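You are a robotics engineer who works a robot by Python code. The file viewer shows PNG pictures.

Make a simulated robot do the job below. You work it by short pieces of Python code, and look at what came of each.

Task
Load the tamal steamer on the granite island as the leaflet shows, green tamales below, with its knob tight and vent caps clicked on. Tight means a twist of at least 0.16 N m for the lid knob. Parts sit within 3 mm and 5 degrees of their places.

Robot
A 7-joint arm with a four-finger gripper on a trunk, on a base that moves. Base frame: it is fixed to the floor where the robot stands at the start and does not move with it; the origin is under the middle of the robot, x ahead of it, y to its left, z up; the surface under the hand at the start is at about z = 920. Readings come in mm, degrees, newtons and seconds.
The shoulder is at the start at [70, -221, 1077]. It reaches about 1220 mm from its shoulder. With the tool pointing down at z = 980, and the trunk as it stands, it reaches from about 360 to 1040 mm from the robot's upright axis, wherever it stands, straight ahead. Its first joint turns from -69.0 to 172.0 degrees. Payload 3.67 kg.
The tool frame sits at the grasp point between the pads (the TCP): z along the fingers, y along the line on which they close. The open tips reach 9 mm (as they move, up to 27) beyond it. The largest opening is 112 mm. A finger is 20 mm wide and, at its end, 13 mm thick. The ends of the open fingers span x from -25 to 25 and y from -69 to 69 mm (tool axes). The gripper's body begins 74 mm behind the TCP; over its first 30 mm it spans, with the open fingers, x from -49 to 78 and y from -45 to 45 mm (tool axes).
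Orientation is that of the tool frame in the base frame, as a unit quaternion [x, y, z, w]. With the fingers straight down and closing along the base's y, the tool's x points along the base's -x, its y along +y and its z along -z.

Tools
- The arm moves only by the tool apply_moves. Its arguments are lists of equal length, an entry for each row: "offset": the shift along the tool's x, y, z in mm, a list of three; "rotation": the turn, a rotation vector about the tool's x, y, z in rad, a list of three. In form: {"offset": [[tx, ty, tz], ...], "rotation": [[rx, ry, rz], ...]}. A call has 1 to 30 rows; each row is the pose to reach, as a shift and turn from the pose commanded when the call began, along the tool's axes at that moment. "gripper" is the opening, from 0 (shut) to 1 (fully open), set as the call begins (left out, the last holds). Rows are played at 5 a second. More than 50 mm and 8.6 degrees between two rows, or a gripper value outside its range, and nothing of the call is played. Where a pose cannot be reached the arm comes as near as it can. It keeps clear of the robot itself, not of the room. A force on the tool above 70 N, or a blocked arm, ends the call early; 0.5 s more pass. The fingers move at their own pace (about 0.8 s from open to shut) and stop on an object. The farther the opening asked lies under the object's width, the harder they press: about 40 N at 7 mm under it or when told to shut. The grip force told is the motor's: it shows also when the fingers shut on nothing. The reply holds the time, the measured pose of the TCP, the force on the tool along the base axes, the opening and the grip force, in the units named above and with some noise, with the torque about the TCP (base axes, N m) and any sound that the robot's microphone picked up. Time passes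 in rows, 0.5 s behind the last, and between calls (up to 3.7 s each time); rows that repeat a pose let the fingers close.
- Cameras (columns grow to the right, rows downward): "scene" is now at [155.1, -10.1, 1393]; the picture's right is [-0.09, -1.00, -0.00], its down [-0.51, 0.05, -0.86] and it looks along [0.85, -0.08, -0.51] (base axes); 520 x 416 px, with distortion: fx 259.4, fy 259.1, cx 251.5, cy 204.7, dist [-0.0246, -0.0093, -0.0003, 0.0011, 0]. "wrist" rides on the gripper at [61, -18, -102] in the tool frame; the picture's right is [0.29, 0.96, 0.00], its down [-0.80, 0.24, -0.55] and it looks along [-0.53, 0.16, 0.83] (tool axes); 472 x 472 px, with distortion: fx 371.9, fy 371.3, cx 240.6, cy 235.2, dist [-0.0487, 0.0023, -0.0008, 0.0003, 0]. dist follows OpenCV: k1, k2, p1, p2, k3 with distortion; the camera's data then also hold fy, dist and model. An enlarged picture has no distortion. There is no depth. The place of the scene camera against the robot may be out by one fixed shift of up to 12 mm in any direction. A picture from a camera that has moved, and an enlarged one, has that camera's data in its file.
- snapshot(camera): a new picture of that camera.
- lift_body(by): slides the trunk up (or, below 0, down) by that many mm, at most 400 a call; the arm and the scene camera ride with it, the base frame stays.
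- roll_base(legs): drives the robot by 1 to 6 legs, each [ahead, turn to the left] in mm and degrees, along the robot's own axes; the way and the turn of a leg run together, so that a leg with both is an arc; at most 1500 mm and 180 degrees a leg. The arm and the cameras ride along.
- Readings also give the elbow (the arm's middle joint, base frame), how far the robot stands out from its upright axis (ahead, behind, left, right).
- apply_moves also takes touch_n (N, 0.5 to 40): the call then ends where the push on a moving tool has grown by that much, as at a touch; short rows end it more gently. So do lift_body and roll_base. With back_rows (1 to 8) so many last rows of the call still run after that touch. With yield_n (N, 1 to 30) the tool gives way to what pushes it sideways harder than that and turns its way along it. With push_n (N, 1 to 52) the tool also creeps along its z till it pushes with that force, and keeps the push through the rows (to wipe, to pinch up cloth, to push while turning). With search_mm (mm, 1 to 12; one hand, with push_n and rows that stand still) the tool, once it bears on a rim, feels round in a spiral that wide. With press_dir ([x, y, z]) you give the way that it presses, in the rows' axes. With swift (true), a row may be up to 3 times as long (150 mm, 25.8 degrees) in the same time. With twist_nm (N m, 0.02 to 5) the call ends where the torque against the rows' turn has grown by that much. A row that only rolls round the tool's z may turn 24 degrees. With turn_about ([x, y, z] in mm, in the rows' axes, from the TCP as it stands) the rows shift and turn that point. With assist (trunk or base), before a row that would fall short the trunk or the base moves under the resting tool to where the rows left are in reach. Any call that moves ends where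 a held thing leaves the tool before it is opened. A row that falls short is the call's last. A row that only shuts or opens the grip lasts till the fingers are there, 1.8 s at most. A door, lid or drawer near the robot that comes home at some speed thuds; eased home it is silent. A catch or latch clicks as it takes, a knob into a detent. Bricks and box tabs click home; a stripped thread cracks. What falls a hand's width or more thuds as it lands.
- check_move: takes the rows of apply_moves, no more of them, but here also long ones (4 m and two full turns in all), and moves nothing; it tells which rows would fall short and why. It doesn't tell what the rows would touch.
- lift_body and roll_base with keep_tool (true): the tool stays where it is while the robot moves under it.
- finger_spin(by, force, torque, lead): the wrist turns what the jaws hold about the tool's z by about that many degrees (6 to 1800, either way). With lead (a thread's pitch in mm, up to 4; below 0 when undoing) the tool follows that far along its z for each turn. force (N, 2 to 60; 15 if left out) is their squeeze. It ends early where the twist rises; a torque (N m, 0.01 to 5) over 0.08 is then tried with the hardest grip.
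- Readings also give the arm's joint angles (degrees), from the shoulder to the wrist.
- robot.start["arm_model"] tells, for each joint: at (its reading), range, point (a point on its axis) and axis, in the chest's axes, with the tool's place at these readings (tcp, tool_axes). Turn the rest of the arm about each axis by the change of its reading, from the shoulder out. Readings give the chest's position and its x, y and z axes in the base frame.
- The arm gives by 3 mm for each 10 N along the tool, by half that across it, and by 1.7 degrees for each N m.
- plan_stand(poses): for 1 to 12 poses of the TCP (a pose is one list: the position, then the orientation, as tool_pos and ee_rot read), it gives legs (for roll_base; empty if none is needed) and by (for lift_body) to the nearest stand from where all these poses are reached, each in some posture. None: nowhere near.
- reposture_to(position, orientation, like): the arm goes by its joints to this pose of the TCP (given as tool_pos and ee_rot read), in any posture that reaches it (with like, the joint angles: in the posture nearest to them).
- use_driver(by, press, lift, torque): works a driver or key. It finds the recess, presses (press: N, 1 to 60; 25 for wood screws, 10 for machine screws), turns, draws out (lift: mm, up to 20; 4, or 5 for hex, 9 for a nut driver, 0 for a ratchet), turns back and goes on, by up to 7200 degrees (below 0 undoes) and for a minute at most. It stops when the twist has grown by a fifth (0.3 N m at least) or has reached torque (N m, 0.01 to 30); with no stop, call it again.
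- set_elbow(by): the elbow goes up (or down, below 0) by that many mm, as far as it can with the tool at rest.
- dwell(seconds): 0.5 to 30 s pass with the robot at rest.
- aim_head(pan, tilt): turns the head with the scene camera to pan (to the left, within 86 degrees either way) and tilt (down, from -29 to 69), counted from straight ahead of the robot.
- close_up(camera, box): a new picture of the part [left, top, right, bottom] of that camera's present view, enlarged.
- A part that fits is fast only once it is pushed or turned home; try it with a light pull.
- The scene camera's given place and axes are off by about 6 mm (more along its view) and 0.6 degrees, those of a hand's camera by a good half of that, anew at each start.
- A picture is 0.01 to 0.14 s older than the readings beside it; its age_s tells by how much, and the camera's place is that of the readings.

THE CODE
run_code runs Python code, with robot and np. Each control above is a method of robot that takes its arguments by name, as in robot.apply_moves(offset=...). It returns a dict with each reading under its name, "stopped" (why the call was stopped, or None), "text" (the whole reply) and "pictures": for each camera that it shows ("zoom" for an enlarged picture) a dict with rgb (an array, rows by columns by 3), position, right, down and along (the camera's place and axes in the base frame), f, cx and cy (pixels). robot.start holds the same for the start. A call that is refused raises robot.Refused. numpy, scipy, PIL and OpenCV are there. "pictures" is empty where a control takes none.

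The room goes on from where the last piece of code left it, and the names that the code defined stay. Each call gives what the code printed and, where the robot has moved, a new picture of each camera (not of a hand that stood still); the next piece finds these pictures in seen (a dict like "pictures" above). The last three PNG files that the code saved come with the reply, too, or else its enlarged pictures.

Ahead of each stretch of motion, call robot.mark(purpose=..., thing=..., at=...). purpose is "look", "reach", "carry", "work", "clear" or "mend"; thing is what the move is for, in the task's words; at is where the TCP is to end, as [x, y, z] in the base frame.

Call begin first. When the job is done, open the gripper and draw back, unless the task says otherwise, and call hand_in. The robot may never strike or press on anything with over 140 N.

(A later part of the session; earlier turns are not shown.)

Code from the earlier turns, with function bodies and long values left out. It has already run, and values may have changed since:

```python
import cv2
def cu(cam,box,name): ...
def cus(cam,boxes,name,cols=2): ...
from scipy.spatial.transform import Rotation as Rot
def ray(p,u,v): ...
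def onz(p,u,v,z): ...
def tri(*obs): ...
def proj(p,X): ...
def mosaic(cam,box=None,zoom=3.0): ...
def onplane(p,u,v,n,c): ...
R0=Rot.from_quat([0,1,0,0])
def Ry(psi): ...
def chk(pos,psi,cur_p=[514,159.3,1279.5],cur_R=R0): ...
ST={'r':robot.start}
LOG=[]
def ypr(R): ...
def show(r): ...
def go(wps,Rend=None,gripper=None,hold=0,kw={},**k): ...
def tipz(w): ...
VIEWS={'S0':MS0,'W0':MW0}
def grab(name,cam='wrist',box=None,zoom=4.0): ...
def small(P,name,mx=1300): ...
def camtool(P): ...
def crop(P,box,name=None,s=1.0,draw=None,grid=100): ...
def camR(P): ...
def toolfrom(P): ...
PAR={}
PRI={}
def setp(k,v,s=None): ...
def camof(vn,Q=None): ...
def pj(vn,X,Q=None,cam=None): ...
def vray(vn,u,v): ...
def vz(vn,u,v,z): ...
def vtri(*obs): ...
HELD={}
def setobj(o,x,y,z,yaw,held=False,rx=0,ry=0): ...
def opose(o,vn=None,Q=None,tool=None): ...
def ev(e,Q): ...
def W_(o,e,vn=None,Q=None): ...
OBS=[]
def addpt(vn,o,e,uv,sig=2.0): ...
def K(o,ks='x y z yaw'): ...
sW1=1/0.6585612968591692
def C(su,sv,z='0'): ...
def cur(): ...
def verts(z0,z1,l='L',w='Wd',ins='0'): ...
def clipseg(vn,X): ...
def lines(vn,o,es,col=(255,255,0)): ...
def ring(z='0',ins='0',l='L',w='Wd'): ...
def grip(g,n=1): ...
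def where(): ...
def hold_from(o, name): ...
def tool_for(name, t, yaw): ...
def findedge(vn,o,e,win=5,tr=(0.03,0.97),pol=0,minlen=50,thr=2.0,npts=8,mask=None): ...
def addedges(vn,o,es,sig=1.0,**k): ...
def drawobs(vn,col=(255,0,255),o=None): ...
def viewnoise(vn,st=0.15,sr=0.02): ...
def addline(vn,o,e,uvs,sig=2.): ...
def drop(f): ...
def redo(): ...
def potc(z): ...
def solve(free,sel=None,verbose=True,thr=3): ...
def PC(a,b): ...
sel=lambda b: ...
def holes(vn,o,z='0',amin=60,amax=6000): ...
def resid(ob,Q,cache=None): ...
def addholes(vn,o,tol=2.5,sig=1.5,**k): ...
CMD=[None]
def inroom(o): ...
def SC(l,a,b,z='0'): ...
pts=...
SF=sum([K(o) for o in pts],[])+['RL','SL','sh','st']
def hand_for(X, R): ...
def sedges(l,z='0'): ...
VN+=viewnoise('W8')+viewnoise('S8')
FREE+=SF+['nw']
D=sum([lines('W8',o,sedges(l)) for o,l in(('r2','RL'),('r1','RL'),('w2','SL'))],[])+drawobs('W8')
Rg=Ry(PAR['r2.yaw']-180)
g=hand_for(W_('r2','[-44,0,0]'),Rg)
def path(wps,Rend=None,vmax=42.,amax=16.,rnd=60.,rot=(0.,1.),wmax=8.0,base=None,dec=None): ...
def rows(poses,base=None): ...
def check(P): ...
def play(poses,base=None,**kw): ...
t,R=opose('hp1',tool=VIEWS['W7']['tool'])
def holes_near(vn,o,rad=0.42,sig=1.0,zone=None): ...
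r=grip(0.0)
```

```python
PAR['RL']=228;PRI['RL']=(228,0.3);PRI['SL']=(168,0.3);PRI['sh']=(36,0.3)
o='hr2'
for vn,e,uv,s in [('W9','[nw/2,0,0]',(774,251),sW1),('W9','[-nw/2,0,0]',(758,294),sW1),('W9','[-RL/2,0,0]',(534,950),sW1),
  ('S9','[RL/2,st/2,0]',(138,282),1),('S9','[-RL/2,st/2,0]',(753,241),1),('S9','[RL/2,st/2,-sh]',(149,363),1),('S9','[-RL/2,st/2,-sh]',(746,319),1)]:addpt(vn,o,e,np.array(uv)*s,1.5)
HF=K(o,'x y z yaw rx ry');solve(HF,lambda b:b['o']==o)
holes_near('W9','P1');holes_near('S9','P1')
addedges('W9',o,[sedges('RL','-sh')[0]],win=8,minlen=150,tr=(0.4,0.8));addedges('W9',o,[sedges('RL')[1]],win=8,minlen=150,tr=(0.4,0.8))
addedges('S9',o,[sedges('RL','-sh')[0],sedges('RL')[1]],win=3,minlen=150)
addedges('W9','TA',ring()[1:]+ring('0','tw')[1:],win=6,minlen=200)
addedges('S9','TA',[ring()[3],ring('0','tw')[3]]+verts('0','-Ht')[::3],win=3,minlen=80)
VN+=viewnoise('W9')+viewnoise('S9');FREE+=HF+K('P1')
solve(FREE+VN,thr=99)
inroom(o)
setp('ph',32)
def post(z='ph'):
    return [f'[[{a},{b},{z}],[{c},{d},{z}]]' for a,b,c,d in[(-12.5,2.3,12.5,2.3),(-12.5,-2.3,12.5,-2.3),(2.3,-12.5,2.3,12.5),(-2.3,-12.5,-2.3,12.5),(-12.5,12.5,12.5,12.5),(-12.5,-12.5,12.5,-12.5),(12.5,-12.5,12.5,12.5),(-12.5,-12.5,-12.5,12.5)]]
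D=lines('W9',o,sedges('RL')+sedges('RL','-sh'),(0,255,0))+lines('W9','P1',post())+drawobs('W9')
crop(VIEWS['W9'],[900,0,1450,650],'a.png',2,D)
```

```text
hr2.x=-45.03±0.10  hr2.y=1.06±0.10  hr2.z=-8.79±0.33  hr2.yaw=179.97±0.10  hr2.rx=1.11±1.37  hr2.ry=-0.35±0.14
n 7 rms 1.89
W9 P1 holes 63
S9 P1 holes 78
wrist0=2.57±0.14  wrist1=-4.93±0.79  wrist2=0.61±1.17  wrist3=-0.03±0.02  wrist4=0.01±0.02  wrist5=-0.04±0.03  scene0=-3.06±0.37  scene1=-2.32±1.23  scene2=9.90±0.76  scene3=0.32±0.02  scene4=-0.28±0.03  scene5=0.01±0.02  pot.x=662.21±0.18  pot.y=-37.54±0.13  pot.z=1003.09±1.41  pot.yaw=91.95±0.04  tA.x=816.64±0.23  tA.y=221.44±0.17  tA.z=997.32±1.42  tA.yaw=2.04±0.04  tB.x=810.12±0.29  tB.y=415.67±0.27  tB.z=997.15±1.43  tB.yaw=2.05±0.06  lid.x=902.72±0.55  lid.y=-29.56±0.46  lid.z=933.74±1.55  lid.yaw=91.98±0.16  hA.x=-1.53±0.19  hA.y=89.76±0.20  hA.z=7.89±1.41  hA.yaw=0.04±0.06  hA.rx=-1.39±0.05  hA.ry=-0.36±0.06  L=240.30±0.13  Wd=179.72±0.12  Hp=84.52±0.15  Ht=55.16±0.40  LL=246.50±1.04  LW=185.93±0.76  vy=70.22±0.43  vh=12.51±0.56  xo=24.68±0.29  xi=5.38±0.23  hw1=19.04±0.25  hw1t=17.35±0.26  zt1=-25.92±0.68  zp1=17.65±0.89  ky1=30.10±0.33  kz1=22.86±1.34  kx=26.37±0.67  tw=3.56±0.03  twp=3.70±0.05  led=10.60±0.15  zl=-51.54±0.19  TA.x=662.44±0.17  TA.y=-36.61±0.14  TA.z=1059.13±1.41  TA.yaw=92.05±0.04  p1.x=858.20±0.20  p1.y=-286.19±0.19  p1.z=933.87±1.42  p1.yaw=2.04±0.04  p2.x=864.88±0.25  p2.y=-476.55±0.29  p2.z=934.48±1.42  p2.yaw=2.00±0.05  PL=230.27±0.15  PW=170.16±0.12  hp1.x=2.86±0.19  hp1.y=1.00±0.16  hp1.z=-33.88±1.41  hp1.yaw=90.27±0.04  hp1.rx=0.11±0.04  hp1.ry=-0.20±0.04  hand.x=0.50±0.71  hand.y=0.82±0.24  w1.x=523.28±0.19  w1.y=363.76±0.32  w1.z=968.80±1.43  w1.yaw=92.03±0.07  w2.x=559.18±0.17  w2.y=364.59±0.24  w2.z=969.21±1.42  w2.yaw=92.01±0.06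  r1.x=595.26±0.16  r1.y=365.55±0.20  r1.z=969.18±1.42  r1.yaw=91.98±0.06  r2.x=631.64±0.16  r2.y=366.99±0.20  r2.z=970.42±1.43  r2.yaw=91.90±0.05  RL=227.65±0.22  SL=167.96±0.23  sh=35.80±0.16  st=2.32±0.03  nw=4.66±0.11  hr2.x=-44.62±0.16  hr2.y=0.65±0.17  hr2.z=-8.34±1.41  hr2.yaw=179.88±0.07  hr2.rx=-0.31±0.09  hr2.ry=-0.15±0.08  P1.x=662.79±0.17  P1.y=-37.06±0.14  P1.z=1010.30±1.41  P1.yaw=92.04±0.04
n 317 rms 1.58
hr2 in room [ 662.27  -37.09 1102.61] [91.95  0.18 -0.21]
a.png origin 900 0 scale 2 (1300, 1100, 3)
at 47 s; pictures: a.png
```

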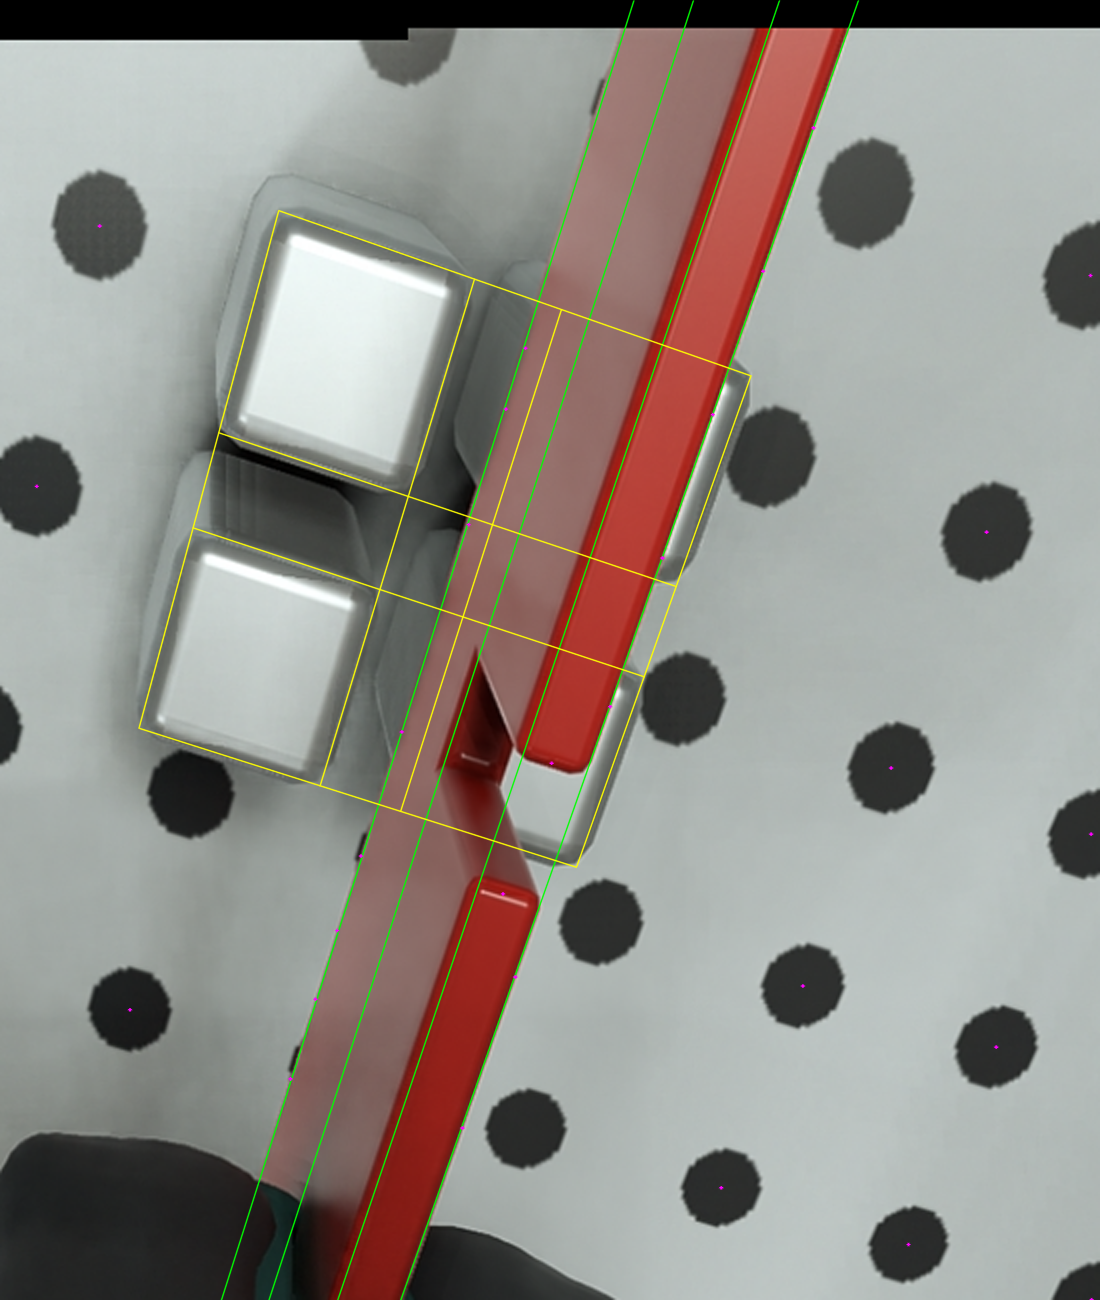

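```python
def rms_by():
    d={}
    for b in OBS:d.setdefault((b['vn'],b['o']),[]).extend((resid(b,PAR)/b['sig']).tolist())
    print('; '.join(f'{k[0]}/{k[1]} {np.sqrt(np.mean(np.square(v))):.2f}' for k,v in d.items()))
rms_by()
for v in [k for k in VIEWS if k+'.d0' in PAR]:print(v,np.array([PAR[f'{v}.d{i}'] for i in range(6)]))
SAVE=dict(PAR);SAVEP=dict(PRI)
for v in [k for k in VIEWS if k+'.d0' in PAR]:
    for i in range(6):PRI[f'{v}.d{i}']=(0,(1.0 if i<3 else 0.15) if v[0]=='W' else (0.4 if i<3 else 0.04))
solve(FREE+VN,thr=99);rms_by()
for v in [k for k in VIEWS if k+'.d0' in PAR]:print(v,VIEWS[v]['Rm']@np.array([PAR[f'{v}.d{i}'] for i in range(3)]),VIEWS[v]['Rm']@np.array([PAR[f'{v}.d{i}'] for i in range(3,6)]))
```

```text
S0/pot 1.06; S1/pot 1.08; W0/pot 0.59; S0/tA 0.40; W0/tA 0.50; W1/tA 0.73; S0/tB 0.42; W0/tB 0.42; S0/lid 0.14; S1/lid 0.35; W0/lid 0.36; W1/lid 0.42; W1/hand 0.50; S1/hand 0.76; S3/hA 0.84; S3/pot 0.67; W3/pot 0.61; W3/hA 0.87; W2/lid 1.05; S0/p1 0.57; S0/p2 0.54; W5/p1 0.63; W5/p2 0.21; S5/TA 0.49; S5/pot 0.91; W6/hp1 0.63; S6/hp1 0.35; S6/TA 0.24; W6/lid 0.56; S0/w1 0.65; W0/w1 0.49; S0/w2 0.49; W0/w2 0.52; S0/r1 0.42; W0/r1 0.53; S0/r2 1.12; W0/r2 0.48; W8/r2 0.79; W8/r1 0.76; W8/w2 0.83; S8/TA 0.46; S8/pot 0.97; S8/P1 0.15; W9/hr2 0.70; S9/hr2 0.39; W9/P1 0.46; S9/P1 0.14; W9/TA 1.62; S9/TA 0.52
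S0 [-0.06 -0.02 -0.1   0.01  0.01 -0.01]
W0 [-0.02 -0.21  0.09  0.02  0.   -0.02]
W1 [-0.07  0.    0.01  0.   -0.01  0.  ]
S1 [ 0.05 -0.02  0.02  0.01  0.01  0.  ]
W2 [ 0.09  0.07  0.05 -0.    0.01 -0.  ]
W3 [ 0.18  0.39 -0.46 -0.03  0.03  0.01]
S3 [ 0.05 -0.09  0.06  0.01  0.01  0.  ]
W5 [ 0.1  -0.06 -0.    0.01 -0.01 -0.  ]
S5 [-0.07  0.08 -0.06 -0.01 -0.02  0.  ]
W6 [ 0.01  0.02  0.01 -0.    0.   -0.  ]
S6 [ 0.02 -0.05 -0.01  0.    0.01 -0.  ]
W8 [ 0.15 -0.08 -0.11  0.    0.    0.  ]
S8 [-0.01  0.1   0.07 -0.02 -0.02 -0.  ]
W9 [-0.42 -0.14  0.41  0.01 -0.03  0.01]
S9 [ 0.02  0.    0.03 -0.01 -0.    0.  ]
wrist0=2.60±0.57  wrist1=-4.89±0.93  wrist2=0.78±1.24  wrist3=-0.00±0.07  wrist4=-0.02±0.08  wrist5=0.02±0.10  scene0=-3.23±1.01  scene1=-1.87±1.29  scene2=9.66±1.08  scene3=0.32±0.03  scene4=-0.24±0.09  scene5=0.05±0.06  pot.x=661.90±0.60  pot.y=-37.59±0.56  pot.z=1003.00±1.44  pot.yaw=91.94±0.10  tA.x=816.68±0.71  tA.y=221.43±0.65  tA.z=997.03±1.45  tA.yaw=2.00±0.10  tB.x=810.17±0.88  tB.y=415.73±0.77  tB.z=996.97±1.47  tB.yaw=2.02±0.11  lid.x=902.93±0.95  lid.y=-29.72±0.82  lid.z=933.31±1.64  lid.yaw=92.00±0.19  hA.x=-1.36±0.58  hA.y=89.72±0.64  hA.z=7.71±1.45  hA.yaw=-0.04±0.11  hA.rx=-1.36±0.06  hA.ry=-0.38±0.07  L=240.40±0.31  Wd=179.88±0.24  Hp=84.76±0.18  Ht=55.20±0.40  LL=246.77±1.10  LW=185.93±0.92  vy=70.45±0.45  vh=12.51±0.59  xo=24.61±0.29  xi=5.36±0.23  hw1=18.98±0.25  hw1t=17.31±0.27  zt1=-25.98±0.68  zp1=17.50±0.92  ky1=30.04±0.34  kz1=22.65±1.35  kx=26.25±0.67  tw=3.57±0.03  twp=3.70±0.05  led=10.55±0.15  zl=-51.56±0.20  TA.x=662.27±0.61  TA.y=-36.78±0.57  TA.z=1058.51±1.45  TA.yaw=91.96±0.11  p1.x=858.73±0.92  p1.y=-286.72±0.78  p1.z=933.40±1.52  p1.yaw=1.86±0.13  p2.x=864.82±1.12  p2.y=-477.14±0.93  p2.z=934.03±1.52  p2.yaw=1.84±0.13  PL=230.29±0.31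  PW=170.18±0.23  hp1.x=2.66±0.70  hp1.y=0.86±0.58  hp1.z=-34.41±1.47  hp1.yaw=90.27±0.12  hp1.rx=0.16±0.09  hp1.ry=-0.22±0.07  hand.x=0.61±0.97  hand.y=0.66±0.67  w1.x=523.23±0.77  w1.y=363.93±0.73  w1.z=968.45±1.47  w1.yaw=92.00±0.12  w2.x=559.15±0.77  w2.y=364.87±0.69  w2.z=968.85±1.47  w2.yaw=91.96±0.11  r1.x=595.33±0.76  r1.y=366.08±0.67  r1.z=968.69±1.47  r1.yaw=91.93±0.11  r2.x=631.88±0.77  r2.y=367.46±0.67  r2.z=969.90±1.47  r2.yaw=91.82±0.12  RL=227.84±0.25  SL=167.96±0.24  sh=35.80±0.17  st=2.33±0.03  nw=4.67±0.11  hr2.x=-44.29±0.57  hr2.y=0.39±0.61  hr2.z=-8.97±1.45  hr2.yaw=179.80±0.13  hr2.rx=-0.31±0.11  hr2.ry=-0.10±0.09  P1.x=662.52±0.61  P1.y=-37.28±0.57  P1.z=1009.68±1.45  P1.yaw=91.95±0.11
n 317 rms 1.52
S0/pot 1.10; S1/pot 1.12; W0/pot 0.52; S0/tA 0.39; W0/tA 0.45; W1/tA 0.67; S0/tB 0.42; W0/tB 0.43; S0/lid 0.20; S1/lid 0.39; W0/lid 0.30; W1/lid 0.17; W1/hand 0.51; S1/hand 0.83; S3/hA 0.84; S3/pot 0.65; W3/pot 0.46; W3/hA 0.73; W2/lid 0.08; S0/p1 0.38; S0/p2 0.43; W5/p1 0.62; W5/p2 0.19; S5/TA 0.48; S5/pot 0.58; W6/hp1 0.63; S6/hp1 0.25; S6/TA 0.18; W6/lid 0.39; S0/w1 0.64; W0/w1 0.47; S0/w2 0.47; W0/w2 0.46; S0/r1 0.43; W0/r1 0.40; S0/r2 1.14; W0/r2 0.56; W8/r2 0.62; W8/r1 0.78; W8/w2 0.88; S8/TA 0.41; S8/pot 0.61; S8/P1 0.12; W9/hr2 0.70; S9/hr2 0.36; W9/P1 0.44; S9/P1 0.12; W9/TA 1.61; S9/TA 0.45
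S0 [-0.27  0.22  0.27] [-0.04 -0.02  0.01]
W0 [-0.65 -0.11 -0.41] [ 0.   -0.05  0.05]
W1 [ 0.3  -0.24 -0.23] [0.01 0.04 0.04]
S1 [-0.11 -0.07  0.14] [-0.   -0.02 -0.  ]
W2 [ 0.19  0.49 -0.05] [ 0.03 -0.01  0.03]
W3 [0.06 0.04 1.5 ] [ 0.05  0.05 -0.01]
S3 [ 0.15 -0.1   0.22] [-0.   -0.02 -0.  ]
W5 [ 0.88 -0.21 -0.36] [-0.03  0.05 -0.13]
S5 [-0.11  0.1  -0.2 ] [0.01 0.01 0.01]
W6 [-0.33 -0.33 -0.43] [ 0.05 -0.04  0.07]
S6 [ 0.06 -0.01  0.06] [-0.    0.01 -0.  ]
W8 [0.13 0.92 0.32] [-0.01 -0.04 -0.01]
S8 [ 0.19 -0.03 -0.36] [0.02 0.02 0.  ]
W9 [-0.63 -0.57 -0.86] [ 0.05  0.03 -0.05]
S9 [ 0.14 -0.11 -0.15] [ 0.02  0.02 -0.01]
at 47 s; pictures: none, as the robot has not moved
```

```python
def stopof(vn):return 'T'+vn[1:]
def toolof(vn,Q=None):
    Q=Q or PAR;P=VIEWS[vn];s=stopof(vn)
    if 'tm' not in P:P['tm']=(P['tool'][0],(P['tool'][1]*R0.inv()).as_matrix())
    p,M=P['tm'];d=np.array([Q.get(f'{s}.d{i}',0.) for i in range(6)]);dR=cv2.Rodrigues(np.radians(d[3:]))[0]
    return p+d[:3],dR@M,dR
def camof(vn,Q=None):
    Q=Q or PAR;P=VIEWS[vn];c=P['cam']
    if 'Rm' not in P:P['Rm']=camR(P).as_matrix()
    R=P['Rm'];t=P['position'];d=np.array([Q[f'{c}{i}']+(Q.get(f'{vn}.d{i}',0) if c=='scene' else 0) for i in range(6)])
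    t,R=t+R@d[:3],R@cv2.Rodrigues(np.radians(d[3:]))[0]
    if c=='wrist':
        p,M,dR=toolof(vn,Q);t=p+dR@(t-P['tool'][0]);R=dR@R
    return t,R
def opose(o,vn=None,Q=None,tool=None):
    Q=Q or PAR;t=np.array([Q[o+'.x'],Q[o+'.y'],Q[o+'.z']])
    a=np.radians(Q[o+'.yaw']);R=cv2.Rodrigues(np.radians([Q[o+'.rx'],Q[o+'.ry'],0.]))[0]@np.array([[np.cos(a),-np.sin(a),0],[np.sin(a),np.cos(a),0],[0,0,1]])
    if HELD[o]:
        if tool is not None:p,M=tool[0],(tool[1]*R0.inv()).as_matrix()
        else:p,M,_=toolof(vn,Q)
        return p+M@t,M@R
    return t,R
def stopnoise(n,st=0.8,sr=0.1):
    for i in range(6):setp(f'T{n}.d{i}',0,st if i<3 else sr)
    return [f'T{n}.d{i}' for i in range(6)]
def scenenoise(vn):return viewnoise(vn,0.3,0.03)
VN=sum([stopnoise(n) for n in'01235689'],[])+sum([scenenoise('S'+n) for n in'0135689'],[])
solve(FREE+VN,thr=99);rms_by()
for n in '01235689':print(n,np.array([PAR[f'T{n}.d{i}'] for i in range(6)]))
def rel(o,tg,vn):
    t,R=opose(o,vn);t2,R2=opose(tg,vn);d=t-t2;e=Rot.from_matrix(R@R2.T).as_euler('zyx',degrees=True);print(o,'minus',tg,d,e);return d,e
rel('hr2','P1','W9')
```

```text
wrist0=2.59±0.47  wrist1=-4.94±0.87  wrist2=0.91±1.20  wrist3=-0.00±0.05  wrist4=-0.02±0.06  wrist5=-0.00±0.08  scene0=-2.99±0.85  scene1=-1.90±1.28  scene2=9.89±1.00  scene3=0.32±0.03  scene4=-0.26±0.07  scene5=0.04±0.05  pot.x=662.03±0.49  pot.y=-37.64±0.45  pot.z=1002.97±1.46  pot.yaw=91.96±0.08  tA.x=816.67±0.57  tA.y=221.36±0.52  tA.z=997.02±1.47  tA.yaw=2.02±0.09  tB.x=810.10±0.71  tB.y=415.60±0.64  tB.z=996.96±1.49  tB.yaw=2.04±0.09  lid.x=902.90±0.85  lid.y=-29.70±0.71  lid.z=933.33±1.65  lid.yaw=92.00±0.18  hA.x=-1.30±0.60  hA.y=89.73±0.49  hA.z=6.29±1.44  hA.yaw=-0.00±0.11  hA.rx=-1.34±0.09  hA.ry=-0.42±0.11  L=240.34±0.28  Wd=179.84±0.22  Hp=84.73±0.17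  Ht=55.18±0.40  LL=246.62±1.09  LW=185.93±0.88  vy=70.37±0.45  vh=12.51±0.59  xo=24.65±0.29  xi=5.37±0.23  hw1=19.00±0.25  hw1t=17.32±0.27  zt1=-25.96±0.68  zp1=17.53±0.89  ky1=30.06±0.34  kz1=22.71±1.35  kx=26.32±0.67  tw=3.57±0.03  twp=3.70±0.05  led=10.55±0.15  zl=-51.54±0.20  TA.x=662.31±0.49  TA.y=-36.82±0.46  TA.z=1058.58±1.46  TA.yaw=91.99±0.09  p1.x=858.76±0.76  p1.y=-286.55±0.65  p1.z=933.40±1.51  p1.yaw=1.91±0.11  p2.x=865.03±0.91  p2.y=-476.90±0.80  p2.z=934.01±1.51  p2.yaw=1.90±0.11  PL=230.22±0.28  PW=170.12±0.21  hp1.x=2.92±0.44  hp1.y=0.97±0.45  hp1.z=-34.14±1.42  hp1.yaw=90.22±0.09  hp1.rx=0.10±0.05  hp1.ry=-0.18±0.06  hand.x=0.48±0.82  hand.y=0.88±0.49  w1.x=523.26±0.62  w1.y=363.74±0.62  w1.z=968.44±1.49  w1.yaw=92.01±0.10  w2.x=559.17±0.61  w2.y=364.68±0.57  w2.z=968.84±1.48  w2.yaw=91.97±0.10  r1.x=595.34±0.60  r1.y=365.90±0.55  r1.z=968.68±1.48  r1.yaw=91.95±0.09  r2.x=631.87±0.61  r2.y=367.30±0.55  r2.z=969.89±1.49  r2.yaw=91.84±0.10  RL=227.81±0.25  SL=167.95±0.24  sh=35.79±0.17  st=2.33±0.03  nw=4.67±0.11  hr2.x=-44.75±0.44  hr2.y=1.09±0.45  hr2.z=-8.17±1.43  hr2.yaw=179.88±0.11  hr2.rx=-0.29±0.10  hr2.ry=-0.13±0.11  P1.x=662.55±0.49  P1.y=-37.32±0.46  P1.z=1009.77±1.46  P1.yaw=91.98±0.09
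n 317 rms 1.52
S0/pot 1.10; S1/pot 1.12; W0/pot 0.51; S0/tA 0.39; W0/tA 0.45; W1/tA 0.68; S0/tB 0.42; W0/tB 0.42; S0/lid 0.18; S1/lid 0.38; W0/lid 0.28; W1/lid 0.18; W1/hand 0.50; S1/hand 0.81; S3/hA 0.84; S3/pot 0.65; W3/pot 0.46; W3/hA 0.74; W2/lid 0.13; S0/p1 0.41; S0/p2 0.44; W5/p1 0.63; W5/p2 0.19; S5/TA 0.48; S5/pot 0.61; W6/hp1 0.63; S6/hp1 0.28; S6/TA 0.19; W6/lid 0.41; S0/w1 0.64; W0/w1 0.48; S0/w2 0.47; W0/w2 0.47; S0/r1 0.44; W0/r1 0.40; S0/r2 1.15; W0/r2 0.55; W8/r2 0.63; W8/r1 0.78; W8/w2 0.87; S8/TA 0.42; S8/pot 0.64; S8/P1 0.12; W9/hr2 0.70; S9/hr2 0.36; W9/P1 0.44; S9/P1 0.13; W9/TA 1.62; S9/TA 0.46
0 [-0.49 -0.19 -0.32  0.01 -0.04  0.04]
1 [ 0.16 -0.24 -0.12  0.02  0.04  0.02]
2 [ 0.22  0.47 -0.02  0.01 -0.    0.02]
3 [ 0.08  0.03  1.42  0.04  0.02 -0.01]
5 [ 0.67 -0.15 -0.26 -0.02  0.04 -0.1 ]
6 [-0.23 -0.17 -0.23  0.04 -0.04  0.05]
8 [ 0.22  0.75  0.38 -0.02 -0.01 -0.01]
9 [-0.7  -0.51 -0.76  0.04  0.01 -0.04]
hr2 minus P1 [-0.52 -0.12 92.28] [-0.08  0.17 -0.16]
at 47 s; pictures: none, as the robot has not moved
```

```python
NS=[10]
def look(plate,zoom=3.0,box=[20,0,472,330],scene=None,pics=True):
    n=NS[0];NS[0]+=1;vn=f'W{n}';grab(vn,'wrist',box,zoom);ks=stopnoise(n)
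    if scene:grab(f'S{n}','scene',scene,6.0);scenenoise(f'S{n}')
    if plate:
        for it in range(2):
            holes_near(vn,plate);solve(ks,lambda b:b['vn']==vn,verbose=False)
        print(vn,'hand correction',np.array([PAR[k] for k in ks]),'rms',np.sqrt(np.mean(np.concatenate([resid(b,PAR) for b in OBS if b['vn']==vn])**2)).round(2))
    return vn
def step(d,rot=None,vmax=5,n0=0,**kw):
    p0,Rc=CMD[0];R=Rc if rot is None else Rot.from_euler('zyx',rot,degrees=True)*Rc;d=np.array(d,float)
    n=max(1,int(np.ceil(np.linalg.norm(d)/vmax)))
    P=[]
    for i in range(1,n+1):
        u=min(1,i/max(1,n//2 if not n0 else n0));P.append((p0+[d[0]*u,d[1]*u,d[2]*i/n],R))
    return play(P,**kw)
step([0.5,1.6,-20.5],rot=[0.08,-0.1,0.1],touch_n=3)
vn=look('P1');rel('hr2','P1',vn)
D=lines(vn,'hr2',sedges('RL')+sedges('RL','-sh'),(0,255,0))+lines(vn,'P1',post())
q=pj(vn,W_('P1','[0,0,ph]'))[0];crop(VIEWS[vn],[q[0]-220,q[1]-200,q[0]+220,q[1]+250],'a.png',2.4,D)
```

```text
t 48.7 pos [ 662.4  -81.4 1090.9] yaw/ty/tx [-88.06  -0.16   0.  ] F [-0.2, -0.3, -1.5] T [-0.06, -0.02, 0.0] w 2.8 gf 36.7 stopped None
    joint angles: [149.7, 21.9, 39.0, 107.2, -39.0, -65.3, 135.5] | joints allow a turn about the tool's z of: [80.0, -330.0] | chest position: [0.0, -0.1, 1077.9]
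    at [ 663.4   -79.77 1090.6 ] [-88.04  -0.13  -0.24]  off aim [-0.3   2.64  1.56]  meas-cmd [-0.3   2.64  1.56] [-0.27  0.03 -0.36]
W10 P1 holes 59
W10 P1 holes 59
W10 hand correction [-0.4   0.04 -0.91  0.13  0.    0.06] rms 0.37
hr2 minus P1 [-0.02  2.33 71.66] [-0.08  0.16 -0.25]
a.png origin 551 51 scale 2.4 (1080, 1056, 3)
at 49 s; pictures: scene, wrist, a.png
```

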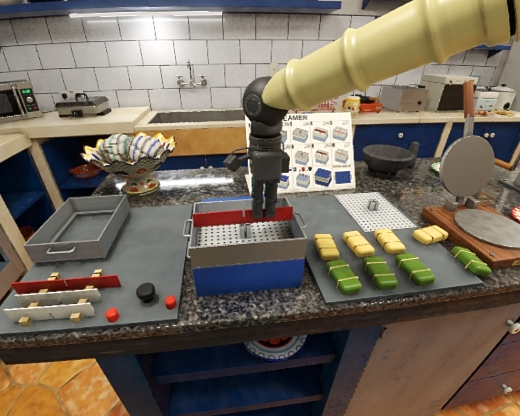

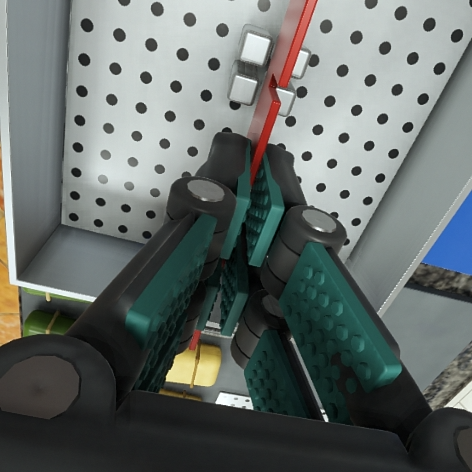

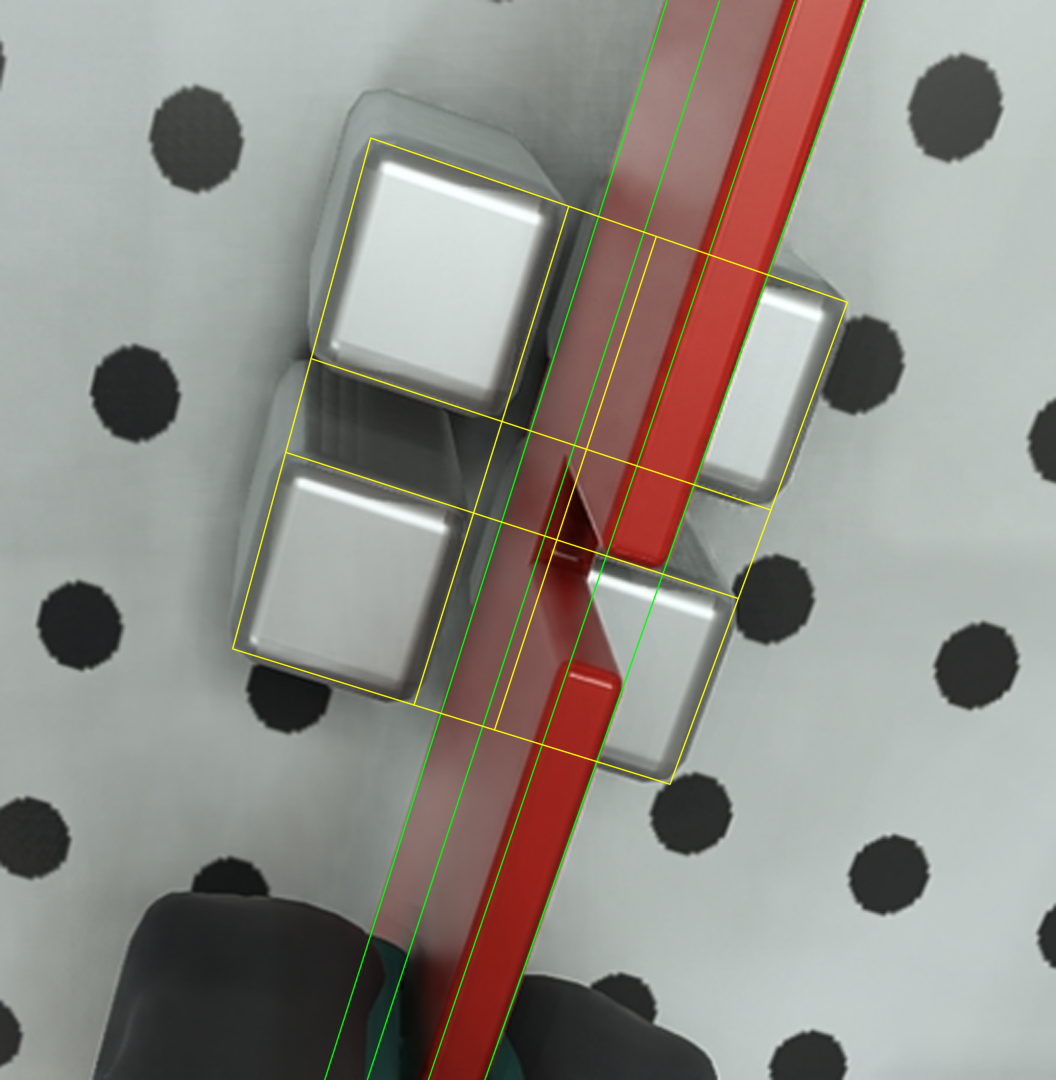

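```python
step([0.08,-2.2,-29],rot=[0.08,-0.1,0.2],n0=1,vmax=4,touch_n=3)
vn=look('P1');rel('hr2','P1',vn)
D=lines(vn,'hr2',sedges('RL')+sedges('RL','-sh'),(0,255,0))+lines(vn,'P1',post())
q=pj(vn,W_('P1','[0,0,ph]'))[0];crop(VIEWS[vn],[q[0]-220,q[1]-200,q[0]+220,q[1]+250],'a.png',2.4,D)
```

```text
t 50.8 pos [ 663.5  -84.7 1061.6] yaw/ty/tx [-87.57  -0.15   0.49] F [0.3, -0.3, 0.4] T [-0.05, 0.0, -0.04] w 2.8 gf 36.2 stopped None
    joint angles: [148.2, 22.1, 38.0, 108.8, -40.3, -62.2, 135.5] | joints allow a turn about the tool's z of: [80.0, -330.0] | chest position: [0.5, -0.8, 1079.0]
    at [ 665.67  -83.21 1061.32] [-87.33  -0.14   0.32]  off aim [1.89 1.41 1.28]  meas-cmd [1.89 1.41 1.28] [ 0.36  0.11 -0.  ]
W11 P1 holes 49
W11 P1 holes 49
W11 hand correction [-1.92  0.38 -0.57  0.08 -0.01 -0.19] rms 0.42
hr2 minus P1 [ 0.37 -0.69 43.12] [0.37 0.13 0.25]
a.png origin 575 75 scale 2.4 (1080, 1056, 3)
at 51 s; pictures: scene, wrist, a.png
```

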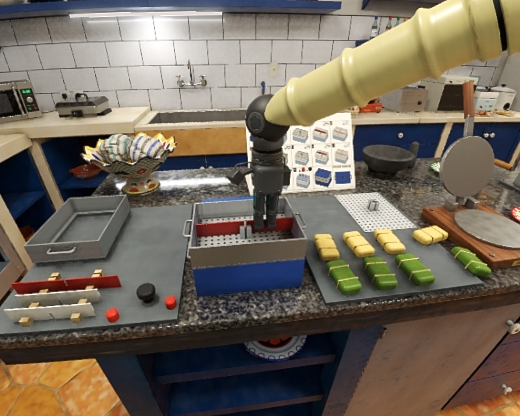

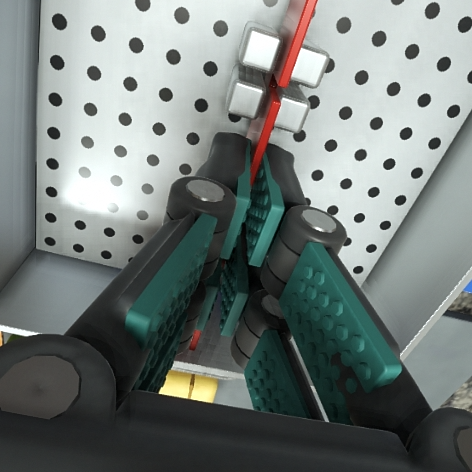

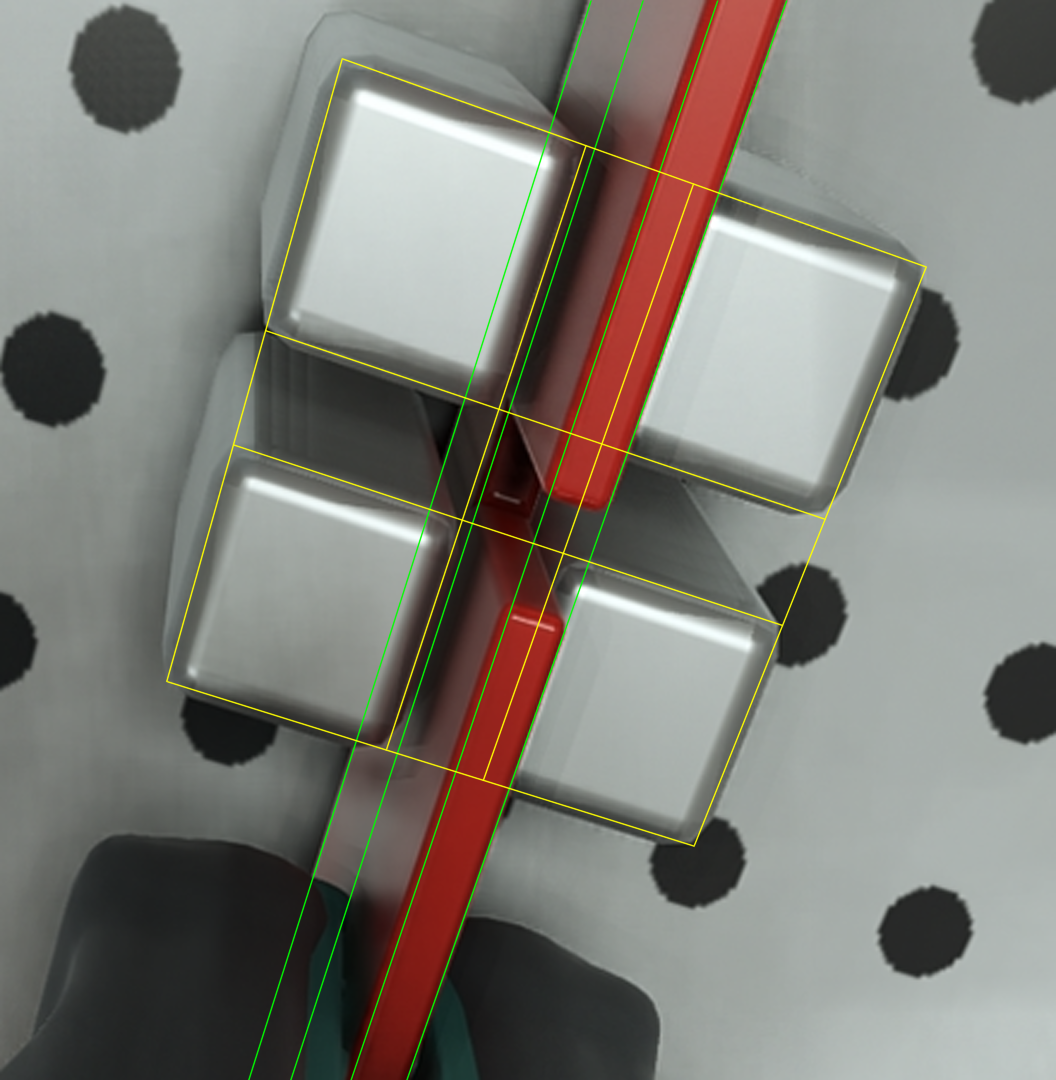

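```python
step([-0.3,0.6,-9],rot=[-0.25,0,-0.15],n0=1,vmax=2.5,touch_n=3)
vn=look('P1');rel('hr2','P1',vn)
D=lines(vn,'hr2',sedges('RL'),(0,255,0))+lines(vn,'P1',post())
q=pj(vn,W_('P1','[0,0,ph]'))[0];crop(VIEWS[vn],[q[0]-220,q[1]-200,q[0]+220,q[1]+250],'a.png',2.4,D)
```

```text
t 52.2 pos [ 663.2  -84.7 1055.1] yaw/ty/tx [-88.05  -0.16   0.16] F [0.3, 0.7, 1.0] T [-0.15, 0.03, 0.02] w 2.8 gf 36.3 stopped stopped in row 4: the force on the tool changed by as much as was asked; the commanded pose now lies on the row's line, as far along as the tool got
    joint angles: [148.0, 21.7, 37.5, 109.1, -40.4, -61.4, 136.1] | joints allow a turn about the tool's z of: [80.0, -330.0] | chest position: [0.3, -0.6, 1078.9] | stopped in row 4: the force on the tool changed by as much as was asked; the commanded pose now lies on the row's line, as far along as the tool got
    at [ 664.73  -82.55 1054.13] [-87.96  -0.1    0.2 ]  off aim [1.25 1.46 3.09]  meas-cmd [1.25 1.46 0.  ] [-0.02  0.15  0.03]
W12 P1 holes 47
W12 P1 holes 48
W12 hand correction [-1.72 -0.   -0.34  0.06 -0.02 -0.09] rms 0.45
hr2 minus P1 [ 0.04 -0.44 36.05] [-0.15  0.17  0.12]
a.png origin 584 94 scale 2.4 (1080, 1056, 3)
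at 52 s; pictures: scene, wrist, a.png
```

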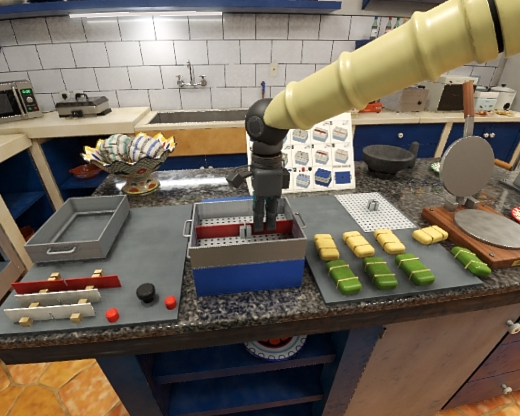

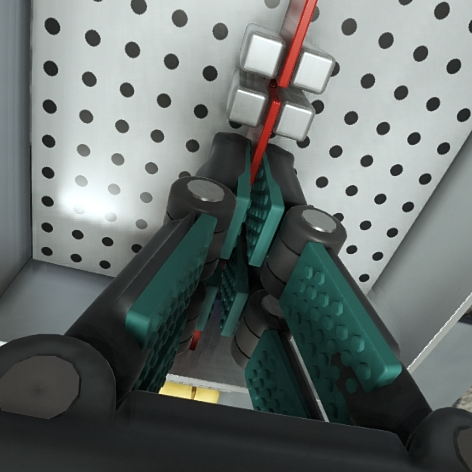

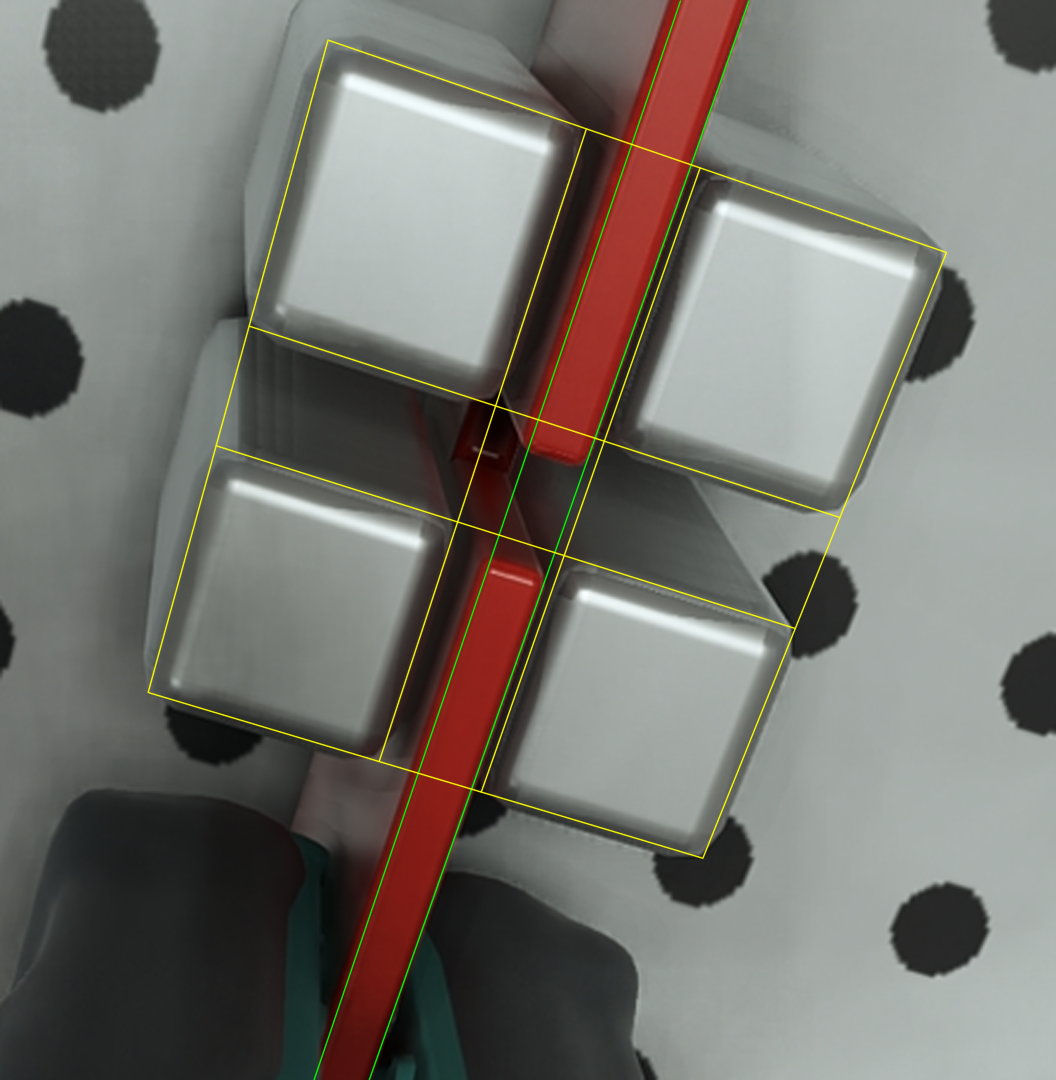

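```python
t,R=opose('hr2',vn);setobj('R1',*t,np.degrees(np.arctan2(R[1,0],R[0,0])))
CMD[0]=(CMD[0][0]+[-0.5,1.8,-0.3],CMD[0][1])
p0=CMD[0][0]
robot.mark(purpose='clear',thing='first red divider strip',at=p0.tolist())
grip(0.17)
Rg=Ry(PAR['w2.yaw']-180);g=hand_for(W_('w2','[-44,0,0]'),Rg);g[2]=976.5;print(g)
hv=g+[0,0,30]
P=path([[p0[0],p0[1],1130],[hv[0],hv[1]-10,1110],hv],Rg,vmax=45,amax=14,rnd=[40,80],rot=(0.15,0.9))
if check(P+[(g,Rg)]):
    robot.mark(purpose='reach',thing='first white divider strip',at=g.tolist())
    play(P);vn=look(None,zoom=4,box=[40,0,400,360],scene=[170,160,330,300]);small(VIEWS[vn],'a.png');small(VIEWS['S'+vn[1:]],'b.png')
    D=sum([lines(vn,o,sedges(l)) for o,l in(('w1','SL'),('r1','RL'),('w2','SL'))],[]);crop(VIEWS[vn],[0,0,2000,2000],'a.png',0.85,D)
```

```text
t 52.8 pos [ 663.5  -84.2 1054.9] yaw/ty/tx [-88.06  -0.08   0.24] F [0.0, -1.2, -0.4] T [0.02, -0.01, -0.01] w 18.8 gf 0.2 stopped None
    mean force: [0.01, -0.19, 0.47] | joint angles: [148.0, 21.6, 37.5, 109.0, -40.3, -61.4, 136.1] | joints allow a turn about the tool's z of: [80.0, -330.0] | chest position: [0.4, -0.7, 1078.9]
[559.79 321.16 976.5 ]
18 rows: every row is in reach
t 56.7 pos [ 561.5  319.7 1008. ] yaw/ty/tx [-87.89   0.08  -0.08] F [-0.1, -0.4, -0.4] T [0.03, 0.01, 0.0] w 18.8 gf 0.0 stopped None
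    joint angles: [142.7, -14.2, 54.8, 92.3, -27.2, -57.4, 156.2] | joints allow a turn about the tool's z of: [0.0, -350.0] | chest position: [0.6, -0.6, 1079.3]
    at [ 561.7   321.23 1006.74] [-87.89   0.07  -0.15]  off aim [1.91 0.07 0.24]  meas-cmd [1.91 0.07 0.24] [ 0.13  0.07 -0.15]
a.png scale 0.871313672922252
b.png scale 1
a.png origin 0 0 scale 0.85 (1265, 1268, 3)
at 57 s; pictures: scene, wrist, b.png, a.png
```

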